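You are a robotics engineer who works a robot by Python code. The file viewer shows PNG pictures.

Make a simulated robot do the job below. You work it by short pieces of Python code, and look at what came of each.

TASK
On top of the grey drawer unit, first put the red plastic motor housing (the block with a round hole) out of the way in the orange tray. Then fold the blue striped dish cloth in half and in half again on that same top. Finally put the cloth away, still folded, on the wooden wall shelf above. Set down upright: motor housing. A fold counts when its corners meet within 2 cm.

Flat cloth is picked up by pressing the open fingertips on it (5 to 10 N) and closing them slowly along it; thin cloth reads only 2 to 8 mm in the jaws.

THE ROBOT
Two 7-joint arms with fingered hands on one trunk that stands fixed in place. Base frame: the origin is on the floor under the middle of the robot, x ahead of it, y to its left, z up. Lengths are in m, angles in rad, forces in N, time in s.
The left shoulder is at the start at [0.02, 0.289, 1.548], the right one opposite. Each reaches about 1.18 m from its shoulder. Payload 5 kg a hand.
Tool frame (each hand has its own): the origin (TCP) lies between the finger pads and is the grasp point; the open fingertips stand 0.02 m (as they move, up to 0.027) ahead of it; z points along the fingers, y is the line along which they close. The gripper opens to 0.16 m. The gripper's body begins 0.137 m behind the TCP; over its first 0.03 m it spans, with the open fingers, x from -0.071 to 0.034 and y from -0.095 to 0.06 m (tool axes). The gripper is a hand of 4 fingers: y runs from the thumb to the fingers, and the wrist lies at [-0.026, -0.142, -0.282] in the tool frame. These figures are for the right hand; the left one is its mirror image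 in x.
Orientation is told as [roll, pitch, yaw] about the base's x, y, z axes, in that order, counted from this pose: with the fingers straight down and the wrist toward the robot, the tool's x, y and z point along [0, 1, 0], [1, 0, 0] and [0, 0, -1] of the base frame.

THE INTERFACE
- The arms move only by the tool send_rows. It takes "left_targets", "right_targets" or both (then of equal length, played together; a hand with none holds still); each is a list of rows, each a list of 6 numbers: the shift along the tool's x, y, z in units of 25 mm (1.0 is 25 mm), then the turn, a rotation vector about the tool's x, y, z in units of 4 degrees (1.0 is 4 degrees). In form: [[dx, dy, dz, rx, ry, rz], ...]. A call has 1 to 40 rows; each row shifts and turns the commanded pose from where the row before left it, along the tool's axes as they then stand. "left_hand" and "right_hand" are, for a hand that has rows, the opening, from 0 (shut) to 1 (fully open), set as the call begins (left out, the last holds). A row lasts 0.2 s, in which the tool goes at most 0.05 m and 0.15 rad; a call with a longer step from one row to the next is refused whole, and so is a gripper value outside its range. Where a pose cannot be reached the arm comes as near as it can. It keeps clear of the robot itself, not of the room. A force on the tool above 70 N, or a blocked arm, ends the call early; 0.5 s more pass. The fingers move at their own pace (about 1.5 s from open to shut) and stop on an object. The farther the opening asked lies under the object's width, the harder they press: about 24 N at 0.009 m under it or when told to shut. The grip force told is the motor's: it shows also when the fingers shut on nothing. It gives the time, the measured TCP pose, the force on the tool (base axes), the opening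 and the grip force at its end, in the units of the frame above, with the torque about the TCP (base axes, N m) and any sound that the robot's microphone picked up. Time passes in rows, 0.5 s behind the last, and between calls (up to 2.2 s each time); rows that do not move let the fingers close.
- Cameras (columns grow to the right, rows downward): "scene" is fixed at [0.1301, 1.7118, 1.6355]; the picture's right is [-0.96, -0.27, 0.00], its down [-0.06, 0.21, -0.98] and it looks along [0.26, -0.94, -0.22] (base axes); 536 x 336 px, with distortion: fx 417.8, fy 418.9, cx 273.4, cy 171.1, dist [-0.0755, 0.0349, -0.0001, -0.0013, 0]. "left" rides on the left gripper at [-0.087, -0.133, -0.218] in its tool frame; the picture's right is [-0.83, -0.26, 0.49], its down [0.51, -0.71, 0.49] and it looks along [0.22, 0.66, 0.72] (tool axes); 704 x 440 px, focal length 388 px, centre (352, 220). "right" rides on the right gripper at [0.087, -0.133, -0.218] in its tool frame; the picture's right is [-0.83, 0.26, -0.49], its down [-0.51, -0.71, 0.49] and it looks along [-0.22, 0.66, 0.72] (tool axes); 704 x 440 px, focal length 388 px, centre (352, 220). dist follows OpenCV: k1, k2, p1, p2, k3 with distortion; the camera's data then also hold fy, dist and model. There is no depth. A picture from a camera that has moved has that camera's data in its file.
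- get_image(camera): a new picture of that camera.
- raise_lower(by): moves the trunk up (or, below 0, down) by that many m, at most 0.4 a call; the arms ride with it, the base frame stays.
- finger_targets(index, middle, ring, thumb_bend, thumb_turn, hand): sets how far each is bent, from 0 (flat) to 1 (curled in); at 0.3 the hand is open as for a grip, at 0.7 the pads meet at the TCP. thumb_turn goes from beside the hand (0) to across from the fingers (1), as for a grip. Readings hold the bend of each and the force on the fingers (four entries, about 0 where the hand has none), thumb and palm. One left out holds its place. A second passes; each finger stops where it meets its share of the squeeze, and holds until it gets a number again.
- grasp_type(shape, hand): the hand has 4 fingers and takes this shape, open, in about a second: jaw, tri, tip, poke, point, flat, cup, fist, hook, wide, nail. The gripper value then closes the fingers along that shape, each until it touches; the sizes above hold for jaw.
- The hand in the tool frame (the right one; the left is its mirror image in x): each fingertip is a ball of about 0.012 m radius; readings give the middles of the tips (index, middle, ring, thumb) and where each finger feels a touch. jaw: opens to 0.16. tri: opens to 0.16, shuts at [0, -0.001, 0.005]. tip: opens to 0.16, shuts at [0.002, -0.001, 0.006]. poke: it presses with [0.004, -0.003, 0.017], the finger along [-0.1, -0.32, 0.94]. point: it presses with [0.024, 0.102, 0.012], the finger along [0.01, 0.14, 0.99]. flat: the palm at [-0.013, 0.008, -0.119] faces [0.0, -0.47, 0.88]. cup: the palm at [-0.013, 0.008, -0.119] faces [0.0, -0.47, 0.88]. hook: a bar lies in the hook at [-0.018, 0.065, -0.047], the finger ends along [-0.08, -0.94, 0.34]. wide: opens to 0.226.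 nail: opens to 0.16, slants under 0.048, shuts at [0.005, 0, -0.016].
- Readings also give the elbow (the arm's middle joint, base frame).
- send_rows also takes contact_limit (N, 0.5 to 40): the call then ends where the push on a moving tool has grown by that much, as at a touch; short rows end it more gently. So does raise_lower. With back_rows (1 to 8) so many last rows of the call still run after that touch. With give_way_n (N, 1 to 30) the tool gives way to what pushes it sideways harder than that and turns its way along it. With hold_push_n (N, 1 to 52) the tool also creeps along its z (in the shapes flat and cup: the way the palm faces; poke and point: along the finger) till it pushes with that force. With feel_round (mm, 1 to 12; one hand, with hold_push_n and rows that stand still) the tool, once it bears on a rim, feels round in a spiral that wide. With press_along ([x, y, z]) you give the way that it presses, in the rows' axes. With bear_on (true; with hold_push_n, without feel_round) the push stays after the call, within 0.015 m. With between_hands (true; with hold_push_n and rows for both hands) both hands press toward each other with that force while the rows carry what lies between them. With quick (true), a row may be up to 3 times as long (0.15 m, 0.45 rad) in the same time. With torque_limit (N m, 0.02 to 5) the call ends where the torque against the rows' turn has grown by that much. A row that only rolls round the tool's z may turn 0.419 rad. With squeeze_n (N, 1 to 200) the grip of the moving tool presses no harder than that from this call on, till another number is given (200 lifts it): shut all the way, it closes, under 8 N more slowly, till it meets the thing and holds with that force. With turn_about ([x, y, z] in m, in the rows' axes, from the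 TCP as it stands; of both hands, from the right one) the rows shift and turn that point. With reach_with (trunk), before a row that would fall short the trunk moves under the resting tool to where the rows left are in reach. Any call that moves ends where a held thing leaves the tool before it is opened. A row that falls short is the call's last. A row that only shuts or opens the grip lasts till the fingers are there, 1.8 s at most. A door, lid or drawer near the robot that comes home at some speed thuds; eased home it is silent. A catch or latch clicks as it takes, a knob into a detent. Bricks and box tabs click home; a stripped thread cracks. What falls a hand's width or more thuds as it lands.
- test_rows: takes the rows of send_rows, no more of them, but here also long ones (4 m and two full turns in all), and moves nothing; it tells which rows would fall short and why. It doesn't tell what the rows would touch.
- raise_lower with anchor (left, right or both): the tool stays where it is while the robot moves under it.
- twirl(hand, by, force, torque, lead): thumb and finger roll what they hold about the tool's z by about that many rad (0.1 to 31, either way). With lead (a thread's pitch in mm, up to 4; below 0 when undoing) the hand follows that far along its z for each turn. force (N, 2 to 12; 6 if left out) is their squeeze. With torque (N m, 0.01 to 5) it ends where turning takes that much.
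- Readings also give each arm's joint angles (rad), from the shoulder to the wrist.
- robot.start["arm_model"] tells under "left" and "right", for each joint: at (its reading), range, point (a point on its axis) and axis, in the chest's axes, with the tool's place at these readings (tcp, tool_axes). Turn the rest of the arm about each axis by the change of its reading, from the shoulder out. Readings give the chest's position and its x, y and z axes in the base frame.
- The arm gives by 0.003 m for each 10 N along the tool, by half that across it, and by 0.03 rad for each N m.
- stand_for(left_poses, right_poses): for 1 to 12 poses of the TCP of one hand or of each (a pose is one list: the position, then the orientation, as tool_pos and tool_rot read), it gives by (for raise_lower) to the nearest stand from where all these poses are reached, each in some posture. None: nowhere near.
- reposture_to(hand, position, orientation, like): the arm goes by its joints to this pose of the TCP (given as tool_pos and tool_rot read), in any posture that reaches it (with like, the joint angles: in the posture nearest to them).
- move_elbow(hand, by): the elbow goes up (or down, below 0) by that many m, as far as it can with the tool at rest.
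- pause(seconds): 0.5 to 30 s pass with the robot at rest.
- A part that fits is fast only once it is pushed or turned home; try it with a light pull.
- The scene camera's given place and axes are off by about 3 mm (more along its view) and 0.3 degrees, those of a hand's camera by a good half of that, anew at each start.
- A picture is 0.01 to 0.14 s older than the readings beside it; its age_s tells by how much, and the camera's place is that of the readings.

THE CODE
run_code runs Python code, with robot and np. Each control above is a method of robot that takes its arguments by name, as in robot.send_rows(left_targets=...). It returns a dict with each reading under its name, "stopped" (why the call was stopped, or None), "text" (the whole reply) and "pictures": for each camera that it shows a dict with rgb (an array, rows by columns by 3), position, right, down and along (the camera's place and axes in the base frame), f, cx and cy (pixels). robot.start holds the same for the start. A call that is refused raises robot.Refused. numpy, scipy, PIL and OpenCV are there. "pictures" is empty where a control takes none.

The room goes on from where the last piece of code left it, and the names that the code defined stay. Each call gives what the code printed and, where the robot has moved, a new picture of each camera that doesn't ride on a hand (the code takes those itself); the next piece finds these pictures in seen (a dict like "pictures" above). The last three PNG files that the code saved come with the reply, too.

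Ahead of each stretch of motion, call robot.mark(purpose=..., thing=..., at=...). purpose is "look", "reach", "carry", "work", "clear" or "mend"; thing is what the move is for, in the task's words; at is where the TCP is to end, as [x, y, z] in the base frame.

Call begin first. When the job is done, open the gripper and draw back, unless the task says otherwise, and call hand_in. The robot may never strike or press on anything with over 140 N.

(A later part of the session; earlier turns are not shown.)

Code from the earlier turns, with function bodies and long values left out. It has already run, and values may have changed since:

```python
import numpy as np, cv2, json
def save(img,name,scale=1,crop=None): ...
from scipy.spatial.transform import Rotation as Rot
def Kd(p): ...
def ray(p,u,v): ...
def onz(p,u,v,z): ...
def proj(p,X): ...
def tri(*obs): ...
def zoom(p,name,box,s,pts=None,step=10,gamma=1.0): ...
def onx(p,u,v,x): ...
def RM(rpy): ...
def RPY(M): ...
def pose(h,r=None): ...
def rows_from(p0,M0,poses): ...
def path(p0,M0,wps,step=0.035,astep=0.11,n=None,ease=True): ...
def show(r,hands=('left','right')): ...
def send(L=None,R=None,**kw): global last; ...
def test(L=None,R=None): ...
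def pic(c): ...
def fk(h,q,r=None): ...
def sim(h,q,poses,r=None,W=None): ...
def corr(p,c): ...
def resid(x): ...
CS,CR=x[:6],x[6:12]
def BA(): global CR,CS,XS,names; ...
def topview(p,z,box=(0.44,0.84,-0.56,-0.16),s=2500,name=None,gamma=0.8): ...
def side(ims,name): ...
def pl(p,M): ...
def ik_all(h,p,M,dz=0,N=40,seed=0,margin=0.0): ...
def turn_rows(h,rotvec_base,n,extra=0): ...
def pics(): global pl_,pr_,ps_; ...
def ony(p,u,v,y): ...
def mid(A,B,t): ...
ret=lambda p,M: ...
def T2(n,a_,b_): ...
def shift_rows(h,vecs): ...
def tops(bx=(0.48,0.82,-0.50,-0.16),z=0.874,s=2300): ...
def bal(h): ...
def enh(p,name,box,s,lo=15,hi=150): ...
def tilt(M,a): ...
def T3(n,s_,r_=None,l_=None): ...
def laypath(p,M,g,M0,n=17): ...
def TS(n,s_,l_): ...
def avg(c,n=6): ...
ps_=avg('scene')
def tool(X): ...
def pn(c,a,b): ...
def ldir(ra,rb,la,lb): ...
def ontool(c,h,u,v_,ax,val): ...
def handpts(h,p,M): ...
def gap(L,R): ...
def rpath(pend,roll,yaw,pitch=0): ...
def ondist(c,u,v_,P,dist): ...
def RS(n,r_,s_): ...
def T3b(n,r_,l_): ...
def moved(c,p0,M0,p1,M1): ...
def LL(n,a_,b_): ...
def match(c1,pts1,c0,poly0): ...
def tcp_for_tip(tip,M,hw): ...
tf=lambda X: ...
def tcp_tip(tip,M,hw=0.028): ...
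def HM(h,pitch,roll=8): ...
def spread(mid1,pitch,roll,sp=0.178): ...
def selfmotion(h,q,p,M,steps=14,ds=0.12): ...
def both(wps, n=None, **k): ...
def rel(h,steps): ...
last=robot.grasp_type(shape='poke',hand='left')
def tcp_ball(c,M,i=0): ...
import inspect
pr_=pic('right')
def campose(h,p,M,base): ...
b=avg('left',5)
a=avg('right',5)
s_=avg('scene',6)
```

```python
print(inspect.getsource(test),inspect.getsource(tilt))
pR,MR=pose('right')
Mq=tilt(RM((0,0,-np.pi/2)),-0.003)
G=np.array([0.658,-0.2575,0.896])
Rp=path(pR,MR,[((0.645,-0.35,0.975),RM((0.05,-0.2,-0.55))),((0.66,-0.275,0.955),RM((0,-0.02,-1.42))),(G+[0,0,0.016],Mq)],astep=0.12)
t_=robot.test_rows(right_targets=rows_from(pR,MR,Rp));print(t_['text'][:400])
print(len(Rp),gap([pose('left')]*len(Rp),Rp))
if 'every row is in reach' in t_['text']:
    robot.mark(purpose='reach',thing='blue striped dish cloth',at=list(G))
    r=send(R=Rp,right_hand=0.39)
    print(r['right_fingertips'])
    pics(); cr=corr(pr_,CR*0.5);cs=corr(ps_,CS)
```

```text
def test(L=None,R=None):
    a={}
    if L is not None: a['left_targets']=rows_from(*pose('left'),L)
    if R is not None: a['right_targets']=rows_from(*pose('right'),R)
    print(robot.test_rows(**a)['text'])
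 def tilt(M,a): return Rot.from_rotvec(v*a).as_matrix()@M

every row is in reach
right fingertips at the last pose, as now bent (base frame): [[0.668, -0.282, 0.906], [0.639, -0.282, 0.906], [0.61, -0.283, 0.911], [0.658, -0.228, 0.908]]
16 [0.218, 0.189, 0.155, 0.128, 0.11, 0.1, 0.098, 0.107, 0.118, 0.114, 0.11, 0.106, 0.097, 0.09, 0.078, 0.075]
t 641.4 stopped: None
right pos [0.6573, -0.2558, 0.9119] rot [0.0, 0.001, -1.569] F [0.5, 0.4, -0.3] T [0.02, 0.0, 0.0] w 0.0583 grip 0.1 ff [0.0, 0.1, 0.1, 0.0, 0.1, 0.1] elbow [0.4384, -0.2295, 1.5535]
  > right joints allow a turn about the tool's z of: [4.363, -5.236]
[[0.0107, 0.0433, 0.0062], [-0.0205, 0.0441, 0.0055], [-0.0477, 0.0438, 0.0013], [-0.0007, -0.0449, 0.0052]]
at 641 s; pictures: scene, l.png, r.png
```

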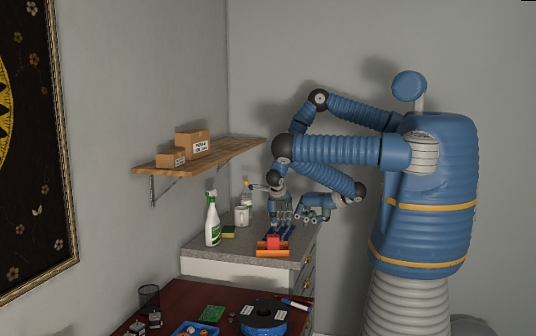

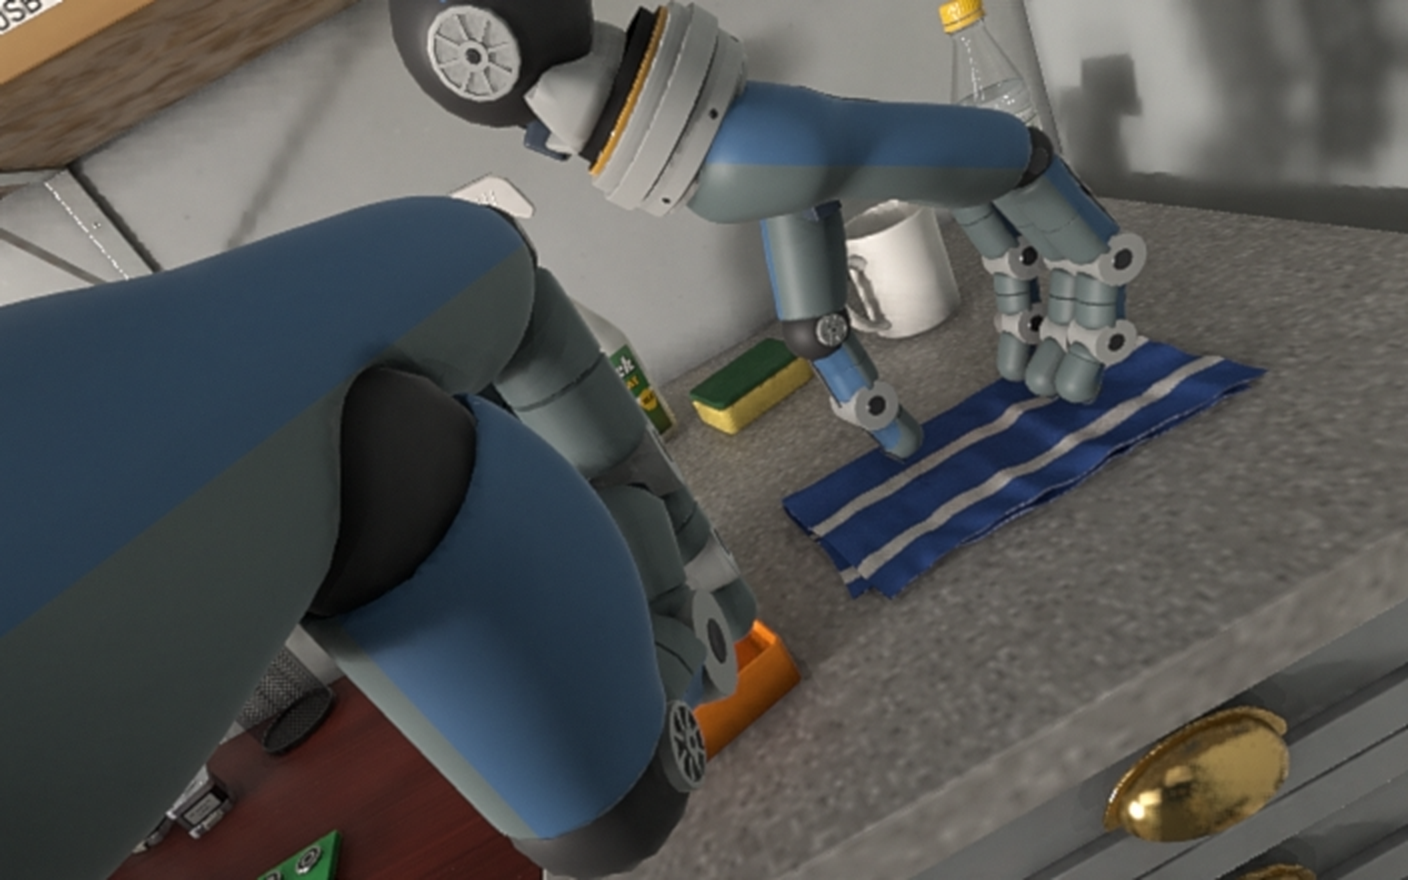

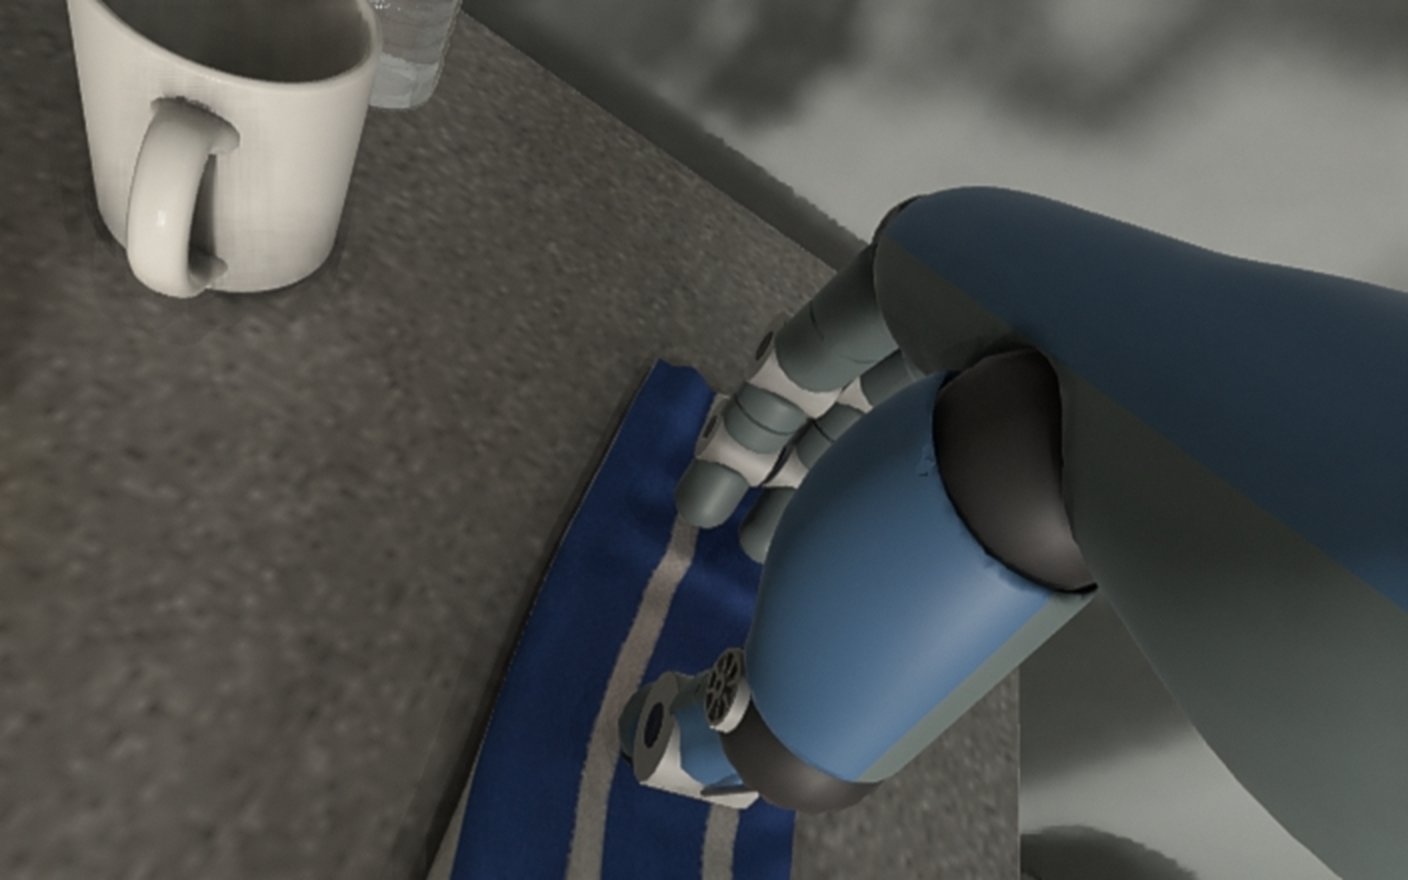

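```python
def tl(M,a): return M@Rot.from_rotvec([a,0,0]).as_matrix()
b=avg('left',4);a=avg('right',4);cr=corr(a,CR*0.5);pl_=b
p,M=pose('right')
tips=np.array([p+M@np.array(t) for t in last['right_fingertips']]);print(tips)
uv=proj(b,tips);print(uv)
zoom(b,'z.png',(420,150,580,250),9,pts=uv,gamma=0.6)
uv=proj(cr,tips);print(uv,proj(a,tips))
zoom(a,'z2.png',(270,160,400,400),5,pts=uv,gamma=0.6)
```

```text
[[ 0.6681 -0.2991  0.9057]
 [ 0.6369 -0.2999  0.9064]
 [ 0.6097 -0.2997  0.9106]
 [ 0.6565 -0.2109  0.9067]]
[[507.6668 179.4911]
 [523.5636 186.0103]
 [537.6017 190.144 ]
 [449.0079 216.9383]]
[[351.5992 250.9256]
 [385.9518 269.3663]
 [417.223  284.1209]
 [330.6974 369.0353]] [[351.7396 255.0987]
 [386.0957 273.5613]
 [417.3794 288.3843]
 [330.4515 374.2769]]
at 641 s; pictures: z.png, z2.png
```

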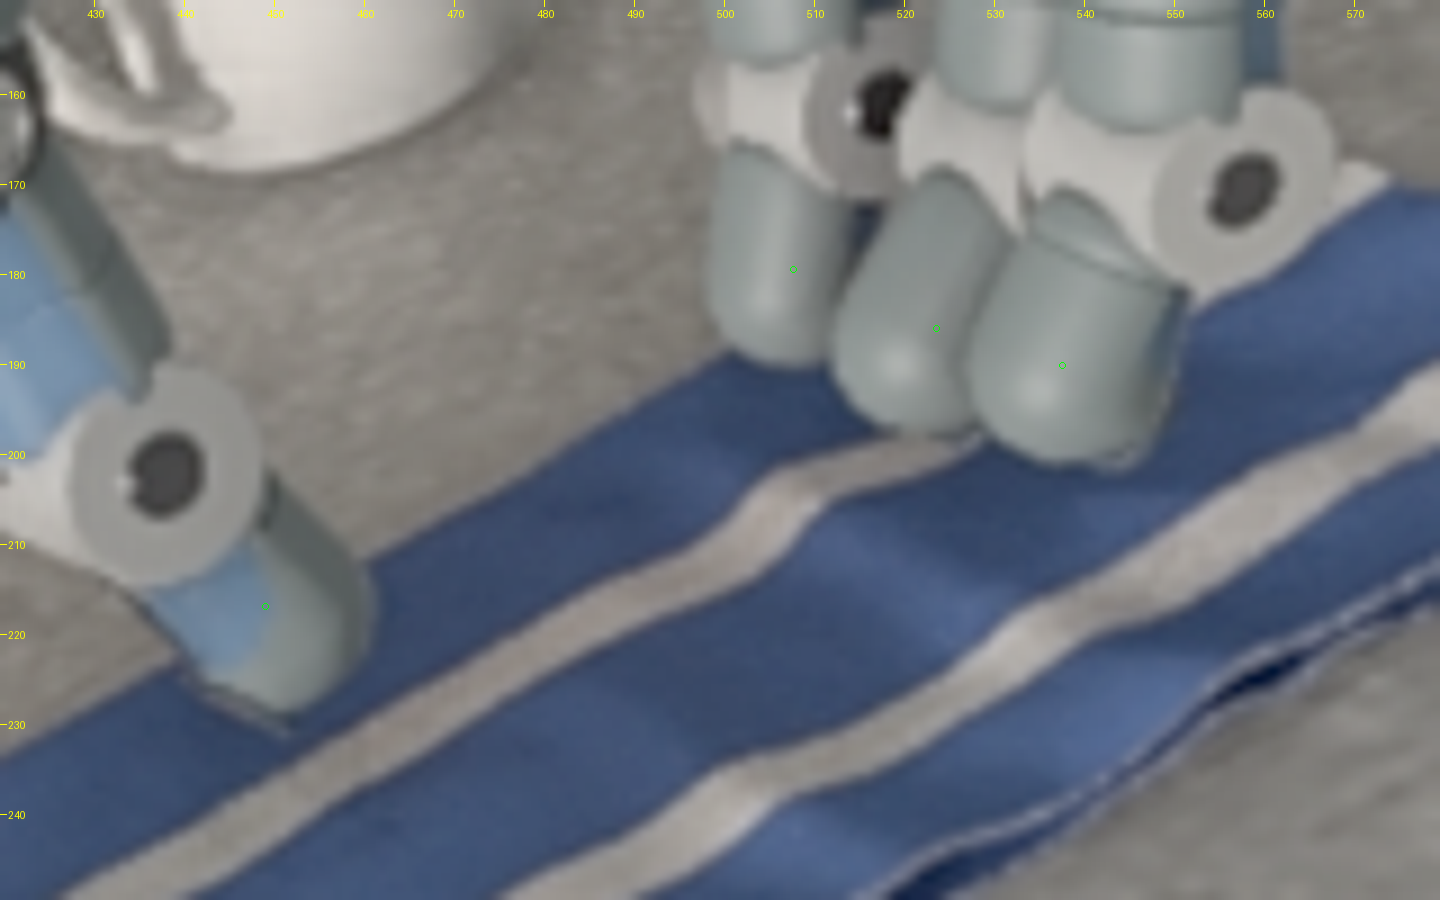

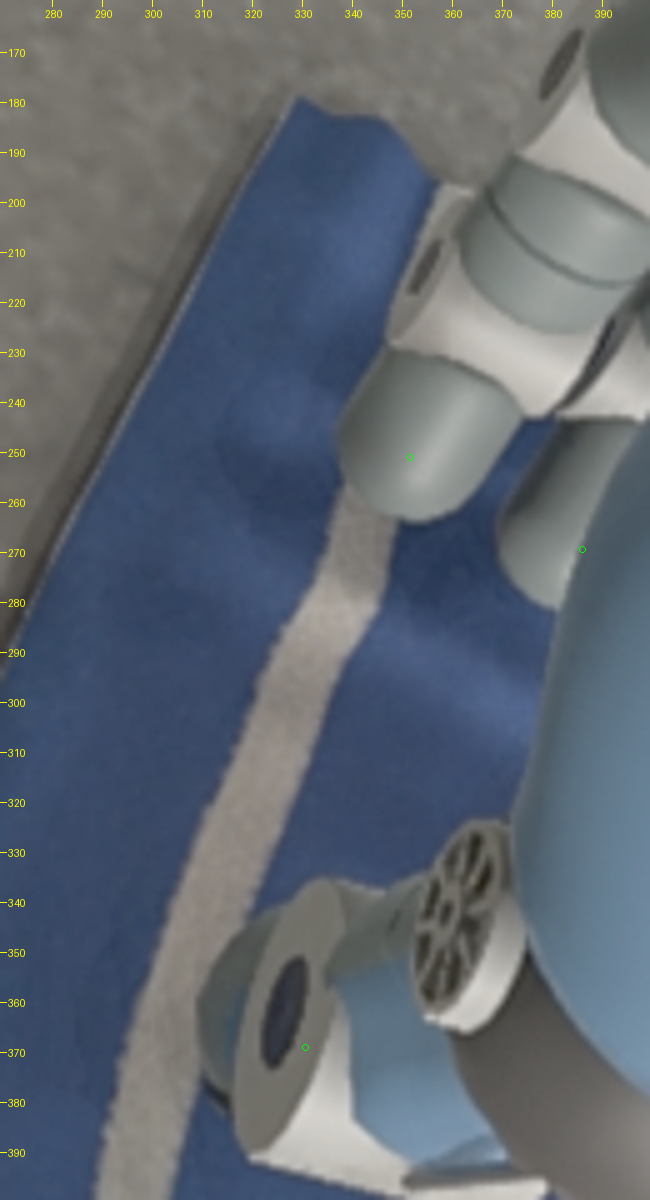

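```python
robot.mark(purpose='work',thing='blue striped dish cloth',at=[0.658,-0.258,0.892])
Mq=tl(RM((0,0,-np.pi/2)),-0.003)
G=np.array([0.658,-0.258,0.8965])
R=[(G+[0,0,0.008],Mq),(G+[0,0,0.003],Mq),(G,Mq)]
r=send(R=R)
p,M=pose('right')
r=send(R=[(p,M)]*4,hold_push_n=8)
print(bal('right'),r['right_fingertips'])
pl_=pic('left');zoom(pl_,'z.png',(380,140,645,315),5,gamma=0.6)
```

```text
t 642.5 stopped: None
right pos [0.66, -0.2584, 0.8977] rot [0.0, 0.001, -1.566] F [0.4, -0.3, 0.8] T [0.02, 0.02, 0.01] w 0.0583 grip 0.1 ff [0.0, 0.1, 0.0, 0.0, 0.0, 0.0] elbow [0.4408, -0.2296, 1.5433]
  > right joints allow a turn about the tool's z of: [4.363, -5.236]
t 643.7 stopped: None
right pos [0.6597, -0.2596, 0.891] rot [-0.001, -0.004, -1.57] F [0.1, 1.3, 9.8] T [-0.19, 0.0, -0.08] w 0.063 grip 0.0 ff [0.0, 0.1, 0.0, 0.1, 0.0, 0.0] elbow [0.4444, -0.2265, 1.5335]
  > right joints allow a turn about the tool's z of: [4.363, -5.236]
(2.4, 7.4) [[0.0103, 0.0433, 0.0065], [-0.0198, 0.0426, 0.0063], [-0.0477, 0.0438, 0.0013], [0.0003, -0.0455, 0.0037]]
at 644 s; pictures: scene, z.png
```

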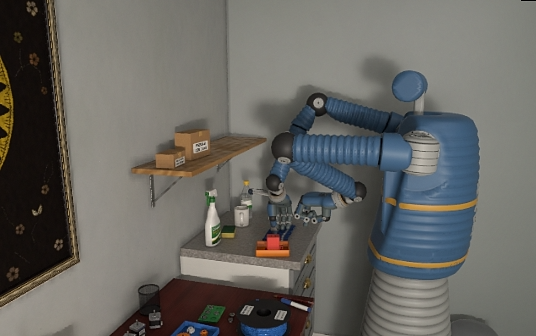

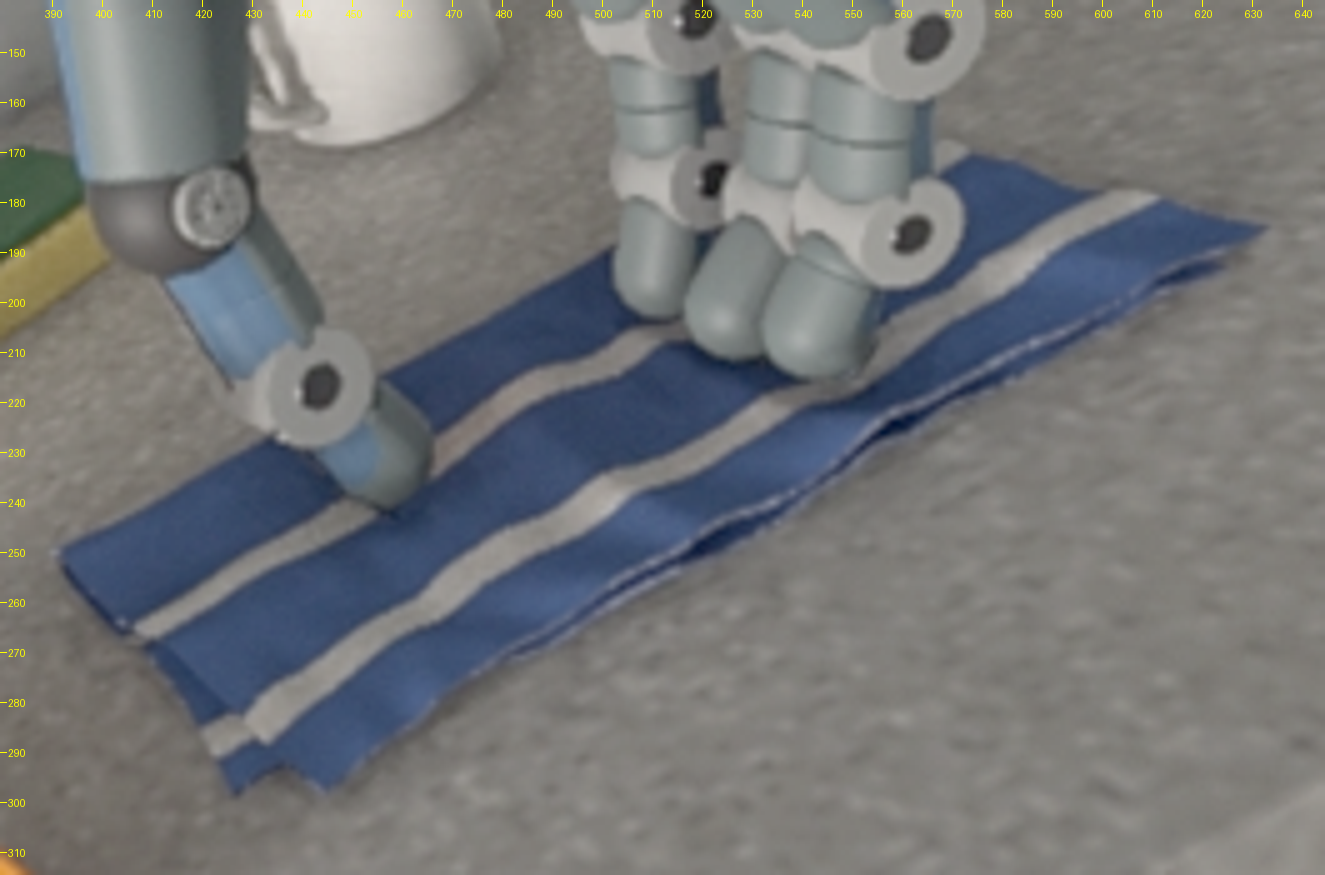

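```python
p,M=pose('right')
M2=tl(M,-0.008)
r=send(R=[(p,M2)]*2,hold_push_n=8)
print(bal('right'))
p,M=pose('right')
r=send(R=[(p,M)]*4,hold_push_n=8,right_hand=0.2)
print(bal('right'),r['right_fingertips'])
pl_=pic('left');zoom(pl_,'z.png',(380,140,645,315),5,gamma=0.6)
pr_=pic('right');zoom(pr_,'z2.png',(180,150,450,440),4,gamma=0.6)
```

```text
t 644.4 stopped: None
right pos [0.6598, -0.2595, 0.891] rot [0.002, -0.007, -1.571] F [-0.9, 1.7, 7.1] T [0.2, 0.06, -0.03] w 0.0632 grip 0.1 ff [0.0, 0.0, 0.0, 0.1, 0.0, 0.0] elbow [0.4442, -0.2248, 1.5322]
  > right joints allow a turn about the tool's z of: [4.363, -5.236]
(5.4, 1.7)
t 645.8 stopped: None
right pos [0.6594, -0.2587, 0.8887] rot [0.002, -0.01, -1.572] F [-0.4, -0.1, 5.7] T [-0.05, 0.0, 0.06] w 0.0252 grip 4.1 ff [0.0, 0.0, 0.1, 0.0, 0.1, 0.0] elbow [0.4435, -0.2253, 1.5315]
  > right joints allow a turn about the tool's z of: [4.363, -5.236]
(1.9, 3.8) [[0.01, 0.0192, 0.004], [-0.0191, 0.0224, 0.0053], [-0.0482, 0.021, 0.0015], [0.0007, -0.0164, 0.0022]]
at 646 s; pictures: scene, z.png, z2.png
```

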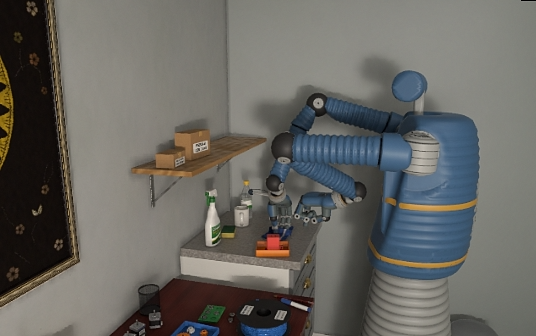

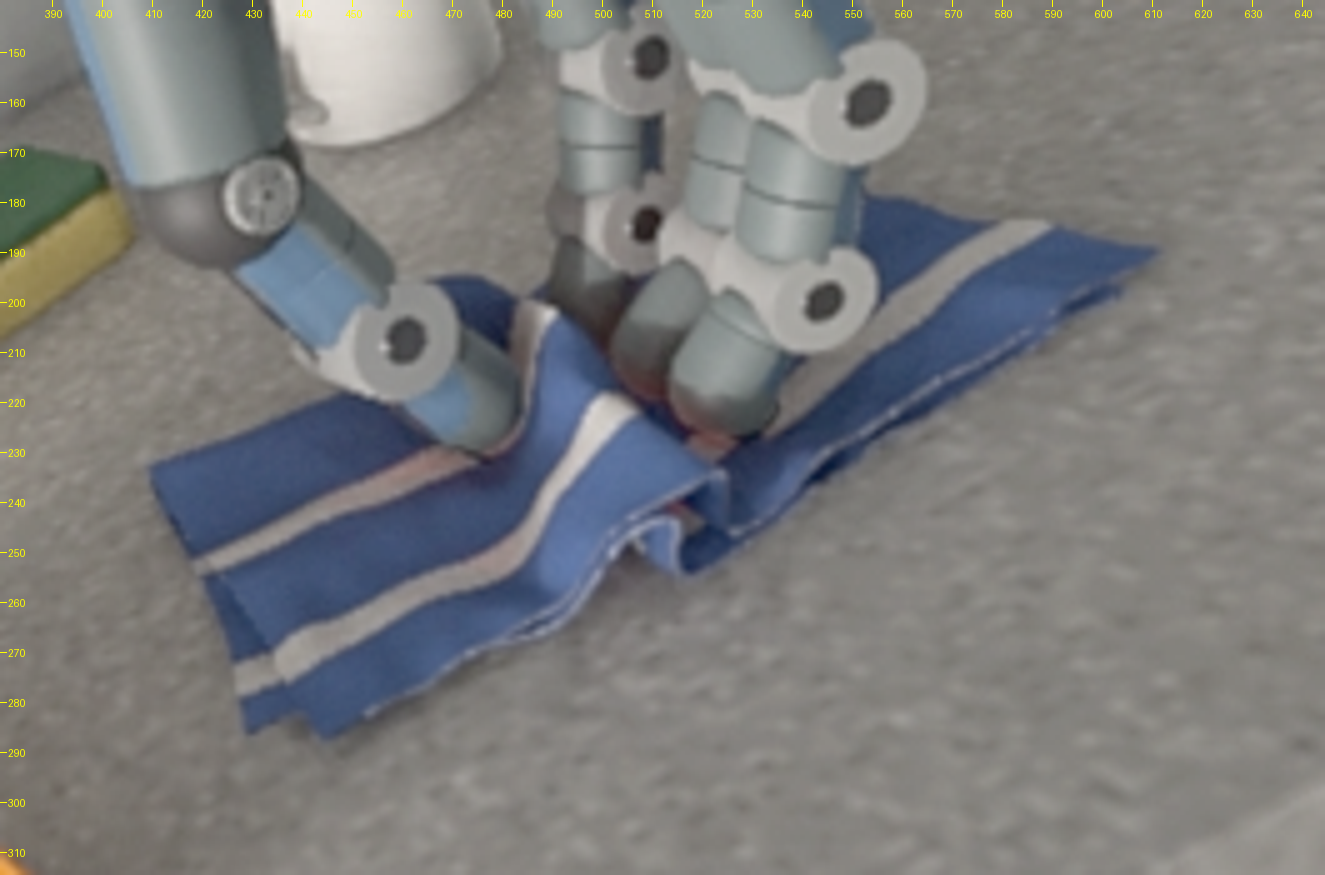

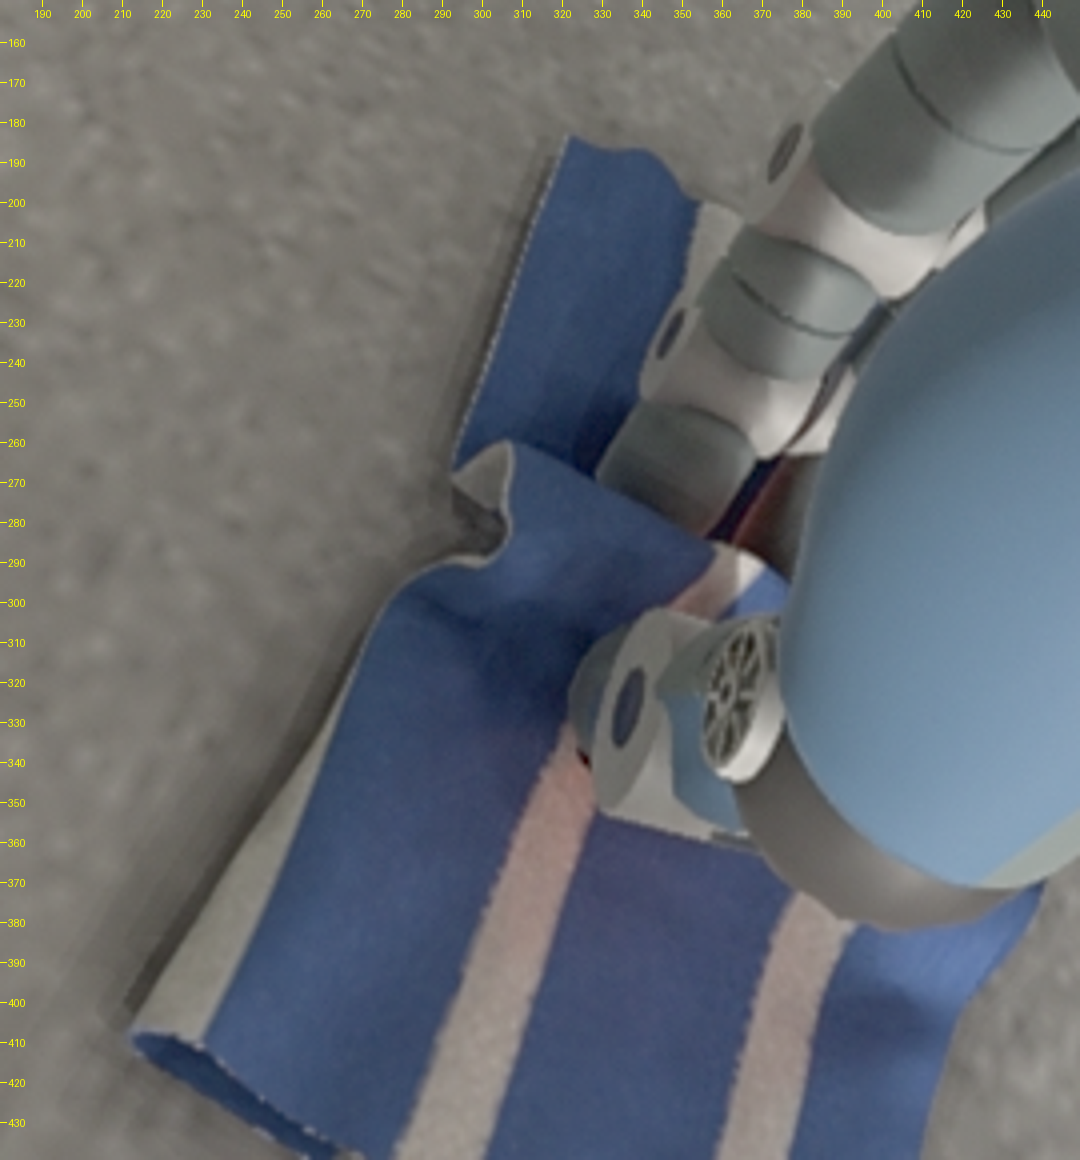

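```python
p,M=pose('right')
r=send(R=[(p,tl(M,-0.004))]*2,hold_push_n=7)
print(bal('right'))
p,M=pose('right')
r=send(R=[(p,M)]*5,hold_push_n=7,right_hand=0.0)
print(bal('right'),r['right_fingertips'])
pl_=avg('left',3);zoom(pl_,'z.png',(390,150,630,305),6,gamma=0.6)
pr_=pic('right');zoom(pr_,'z2.png',(180,150,450,440),4,gamma=0.6)
tops(bx=(0.55,0.76,-0.44,-0.10))
```

```text
t 646.8 stopped: None
right pos [0.6597, -0.2597, 0.8912] rot [0.001, -0.006, -1.571] F [0.6, -0.7, 7.6] T [0.03, 0.0, -0.01] w 0.0229 grip 0.7 ff [0.0, 0.1, 0.0, 0.1, 0.1, 0.0] elbow [0.4446, -0.2266, 1.5357]
  > right joints allow a turn about the tool's z of: [4.363, -5.236]
(5.0, 2.6)
t 648.8 stopped: None
right pos [0.6599, -0.2593, 0.8895] rot [0.004, -0.016, -1.571] F [-1.7, 0.5, 8.5] T [-0.09, -0.06, 0.01] w 0.0106 grip 24.5 ff [0.0, 0.0, 0.1, 0.1, 0.0, 0.1] elbow [0.4452, -0.2188, 1.5309]
  > right joints allow a turn about the tool's z of: [4.363, -5.236]
(0.5, 8.0) [[0.0111, 0.0135, 0.0053], [-0.0192, 0.0121, 0.0039], [-0.0484, 0.013, 0.0007], [0.0007, -0.0099, 0.0011]]
at 652 s; pictures: scene, z.png, z2.png, t.png
```

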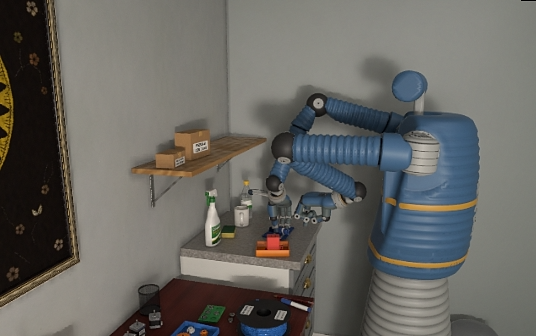

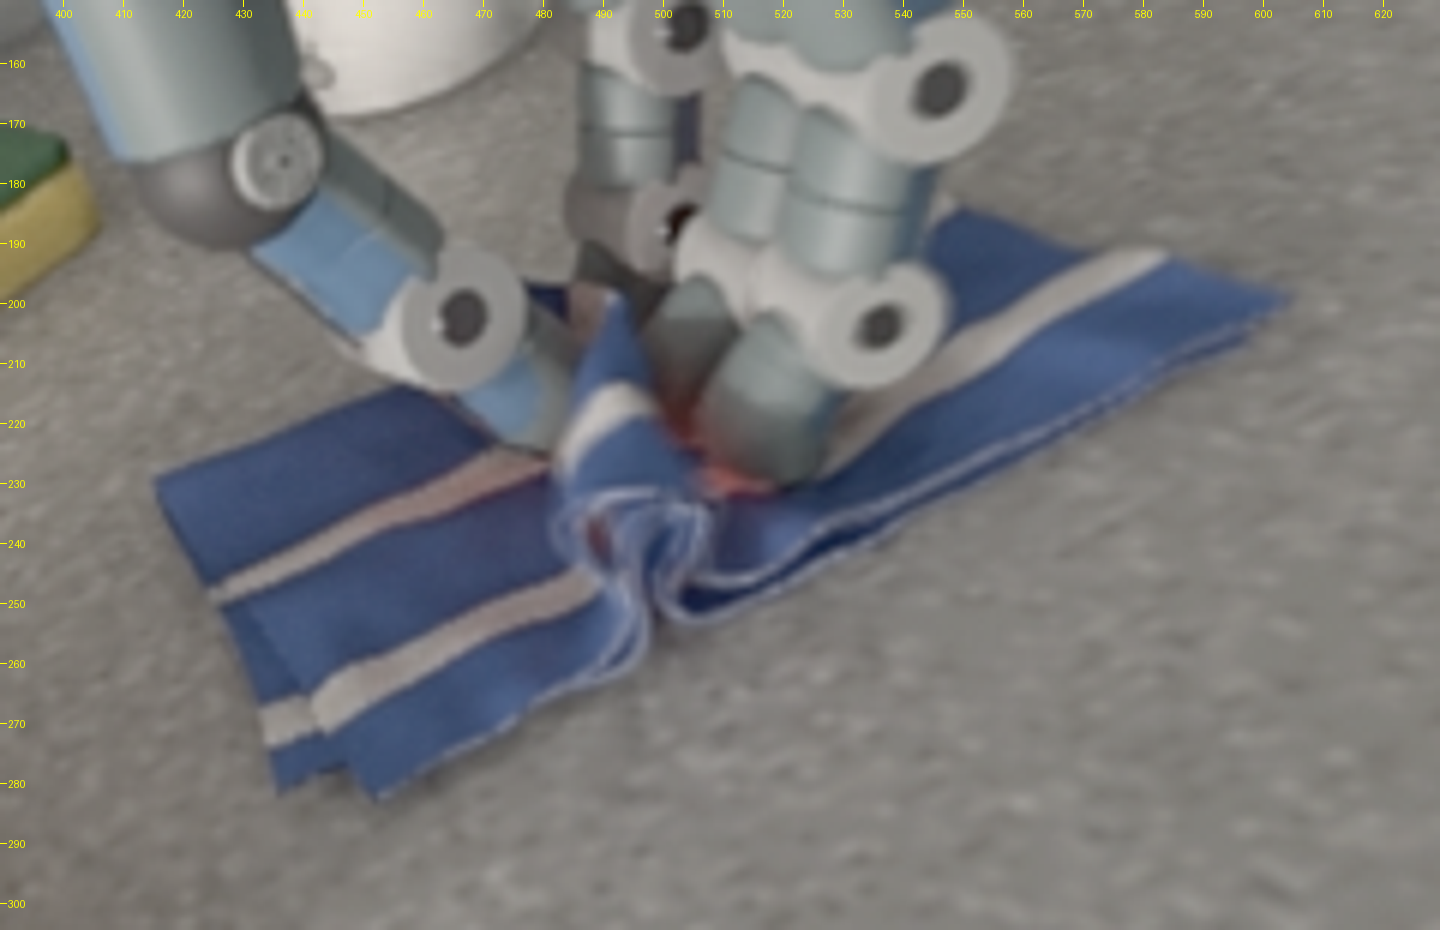

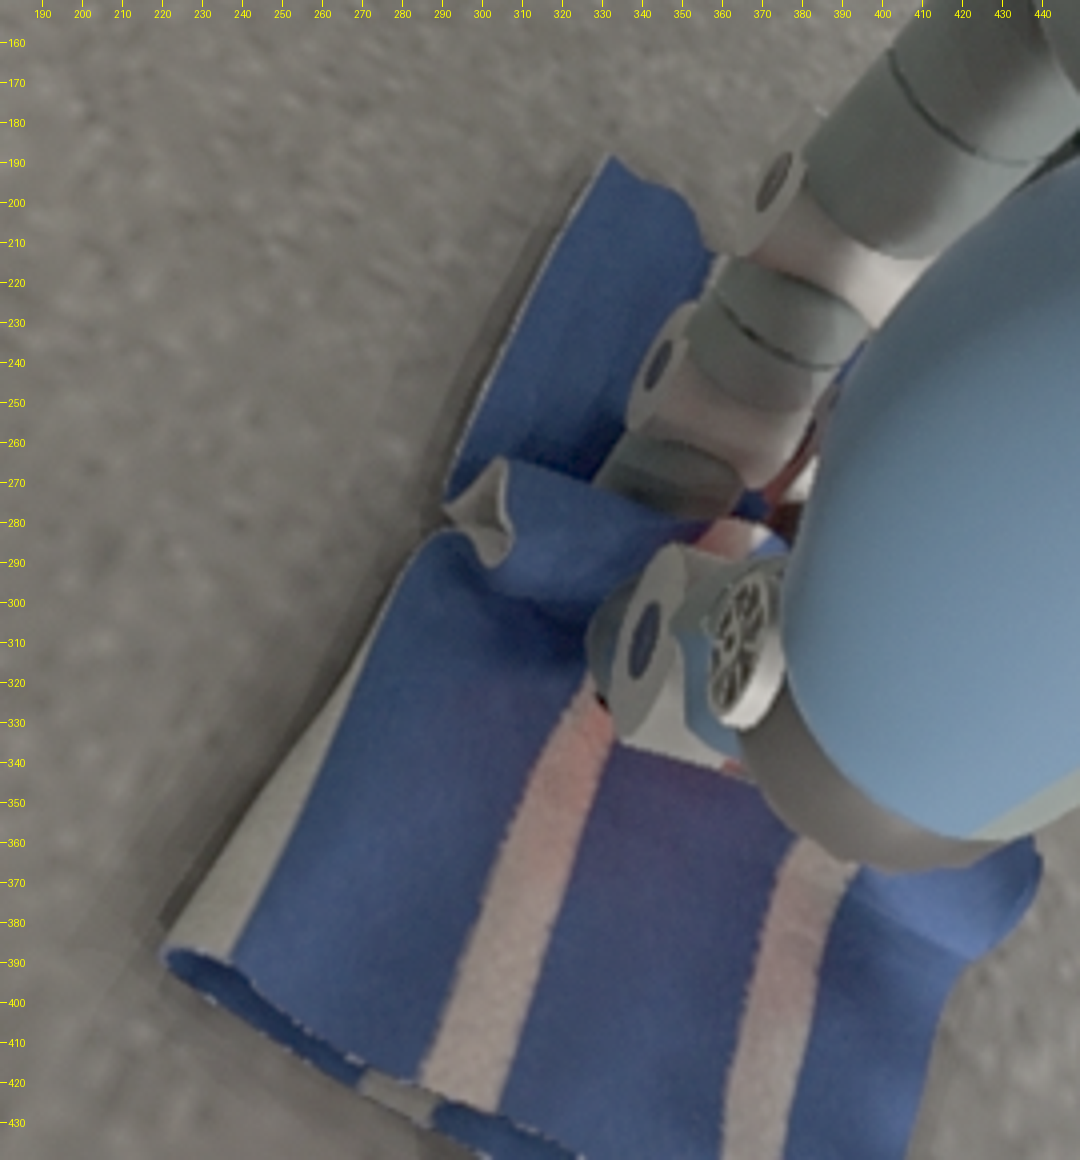

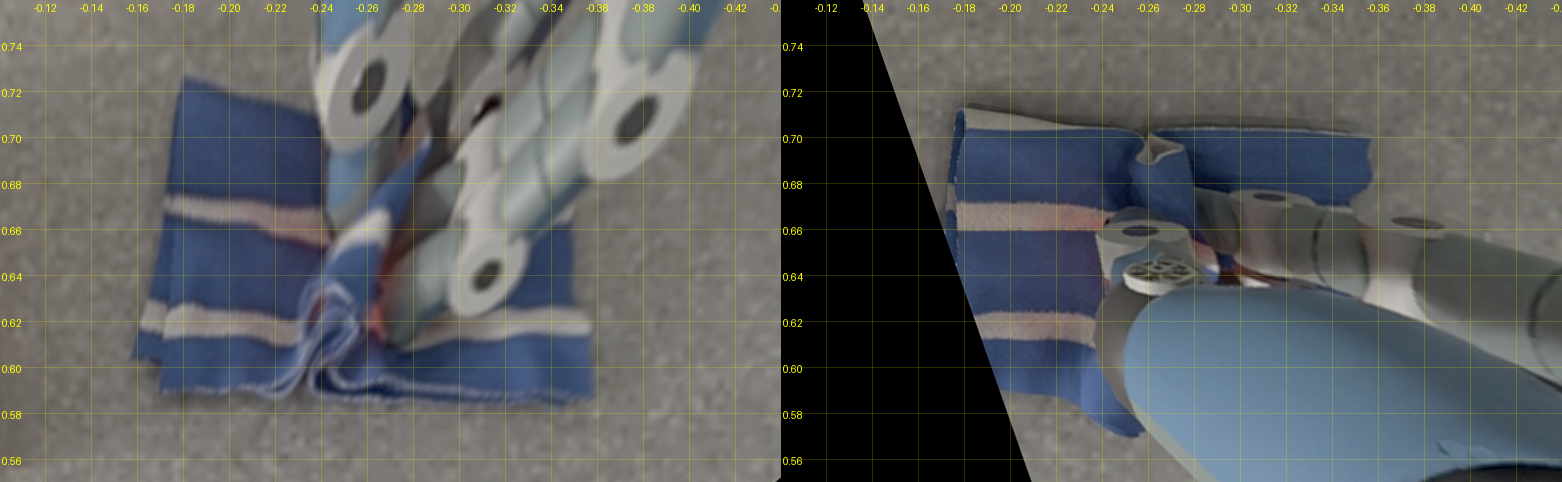

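```python
p,M=pose('right')
M1=RM((0,0,-np.pi/2))
robot.mark(purpose='work',thing='blue striped dish cloth',at=[0.66,-0.26,1.01])
R=path(p,M,[((0.66,-0.26,0.945),M1)],step=0.009)
r=send(R=R)
pl_=avg('left',2);zoom(pl_,'z.png',(390,120,630,305),6,gamma=0.6)
pr_=pic('right');zoom(pr_,'z2.png',(180,150,450,440),4,gamma=0.6)
```

```text
t 654.3 stopped: None
right pos [0.6591, -0.259, 0.9419] rot [0.001, 0.002, -1.571] F [0.1, 0.3, 0.0] T [0.02, -0.03, 0.03] w 0.0056 grip 24.1 ff [0.1, 0.0, 0.0, 0.1, 0.1, 0.0] elbow [0.4291, -0.2409, 1.5801]
  > right joints allow a turn about the tool's z of: [4.363, -5.236]
at 657 s; pictures: scene, z.png, z2.png
```

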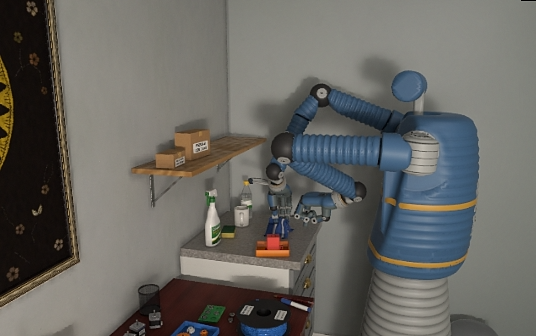

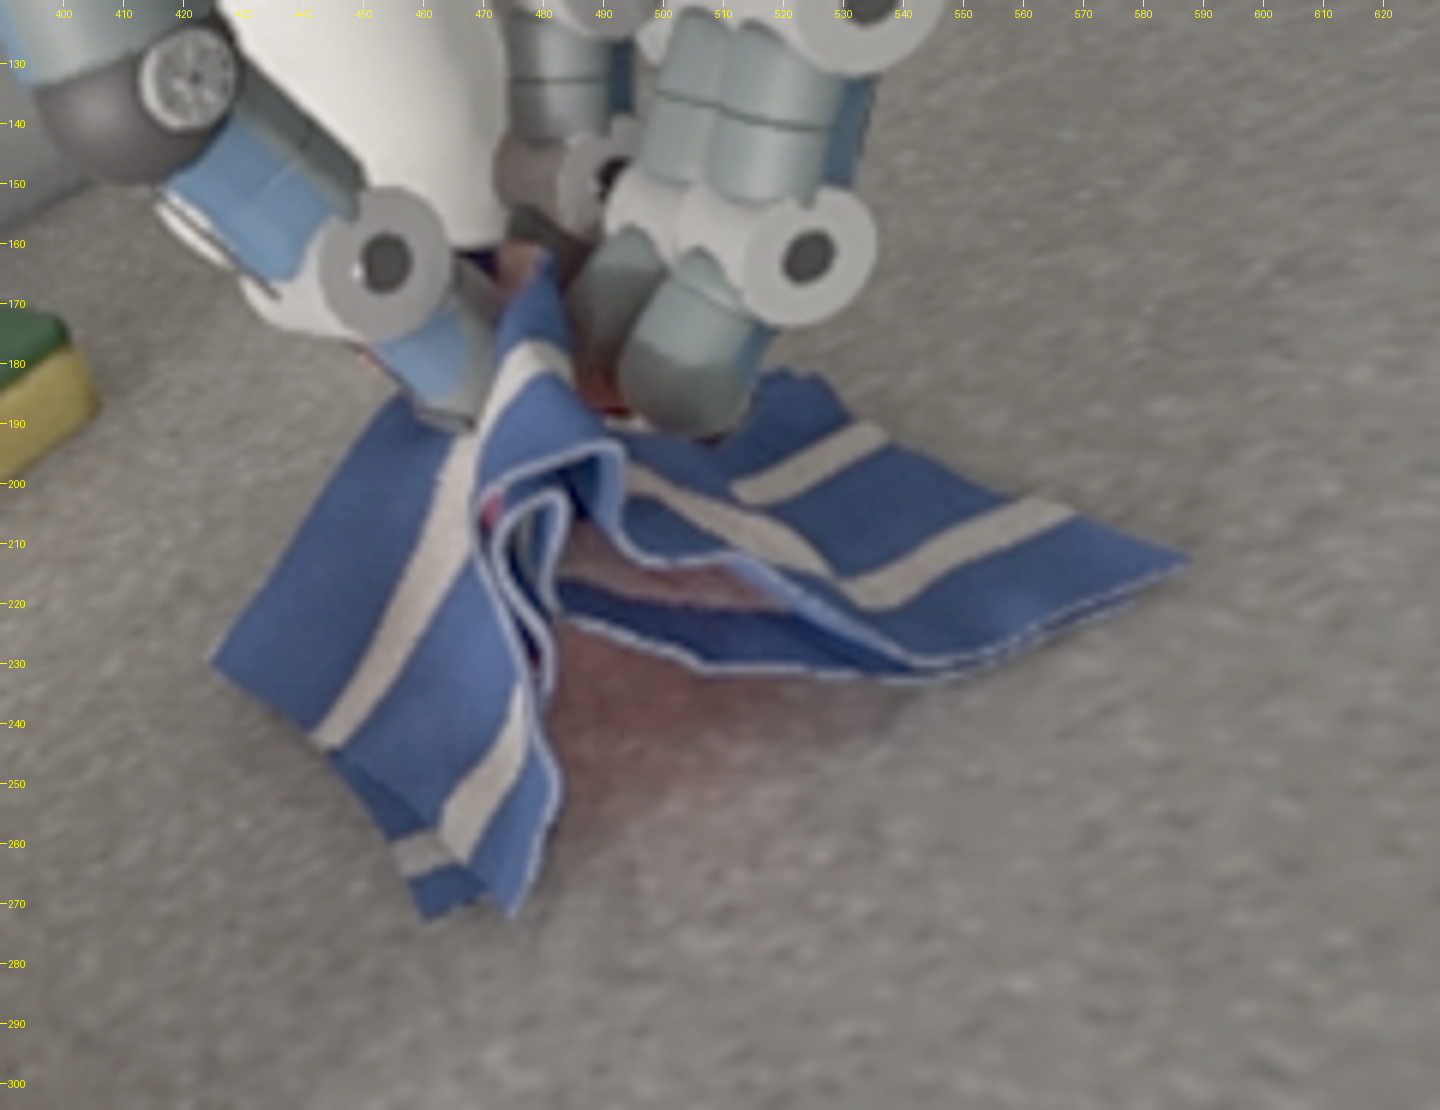

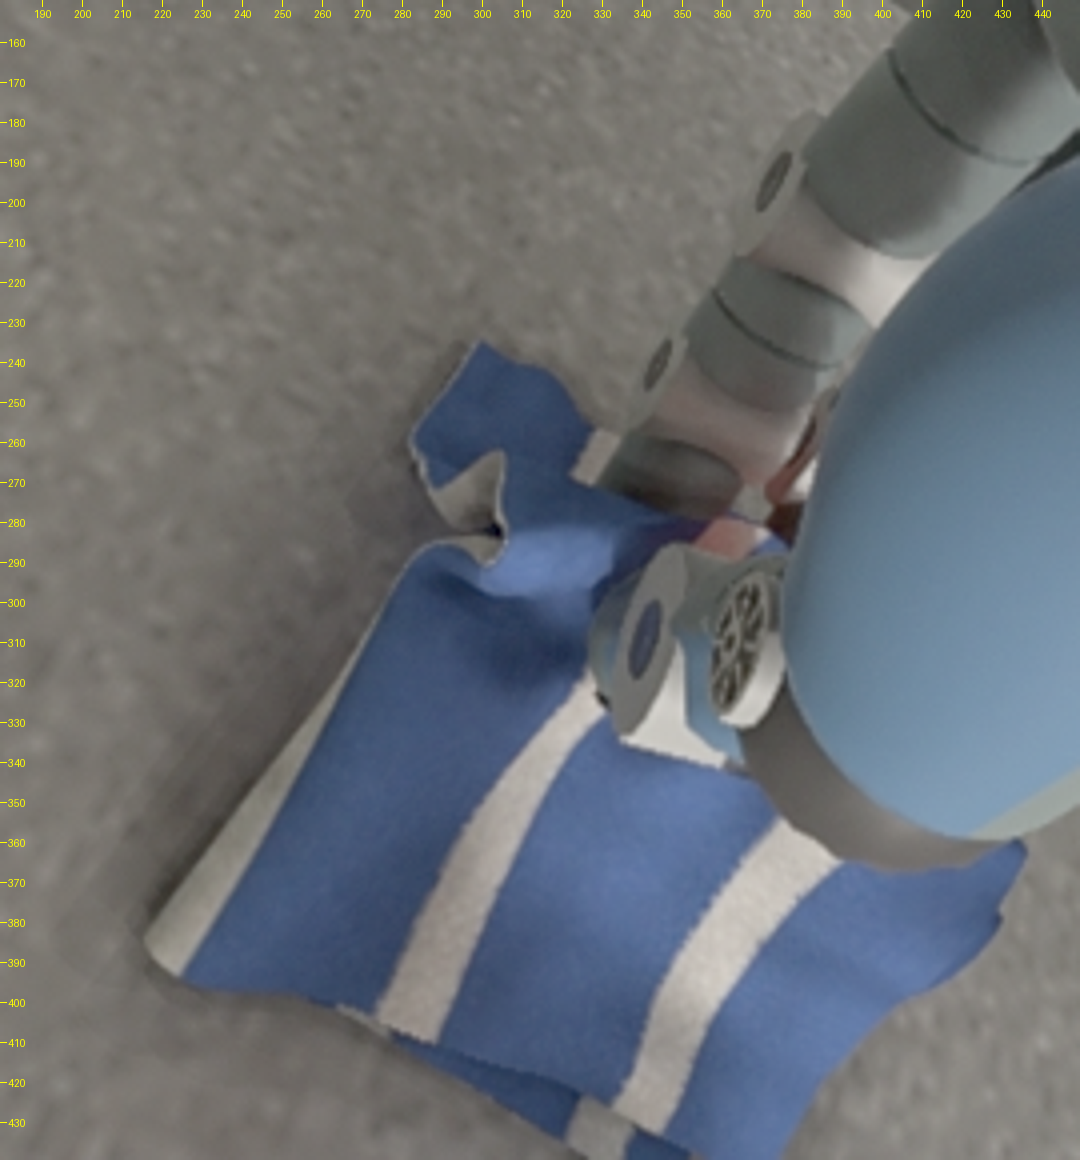

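```python
p,M=pose('right')
R=path(p,M,[((0.66,-0.26,1.012),M1)],step=0.012)
r=send(R=R)
pl_=avg('left',3);zoom(pl_,'z.png',(390,70,590,270),6,gamma=0.6)
pr_=avg('right',2);zoom(pr_,'z2.png',(220,200,460,440),5,gamma=0.6)
ps_=avg('scene',4);cs=corr(ps_,CS);zoom(ps_,'z3.png',(250,190,320,250),16,gamma=0.7)
```

```text
t 661.3 stopped: None
right pos [0.6611, -0.2601, 1.013] rot [0.001, 0.002, -1.571] F [1.1, -0.8, -0.9] T [0.01, 0.0, -0.04] w 0.0056 grip 23.9 ff [0.0, 0.0, 0.1, 0.0, 0.0, 0.0] elbow [0.4068, -0.2498, 1.6283]
  > right joints allow a turn about the tool's z of: [4.363, -5.236]
at 667 s; pictures: scene, z.png, z2.png, z3.png
```

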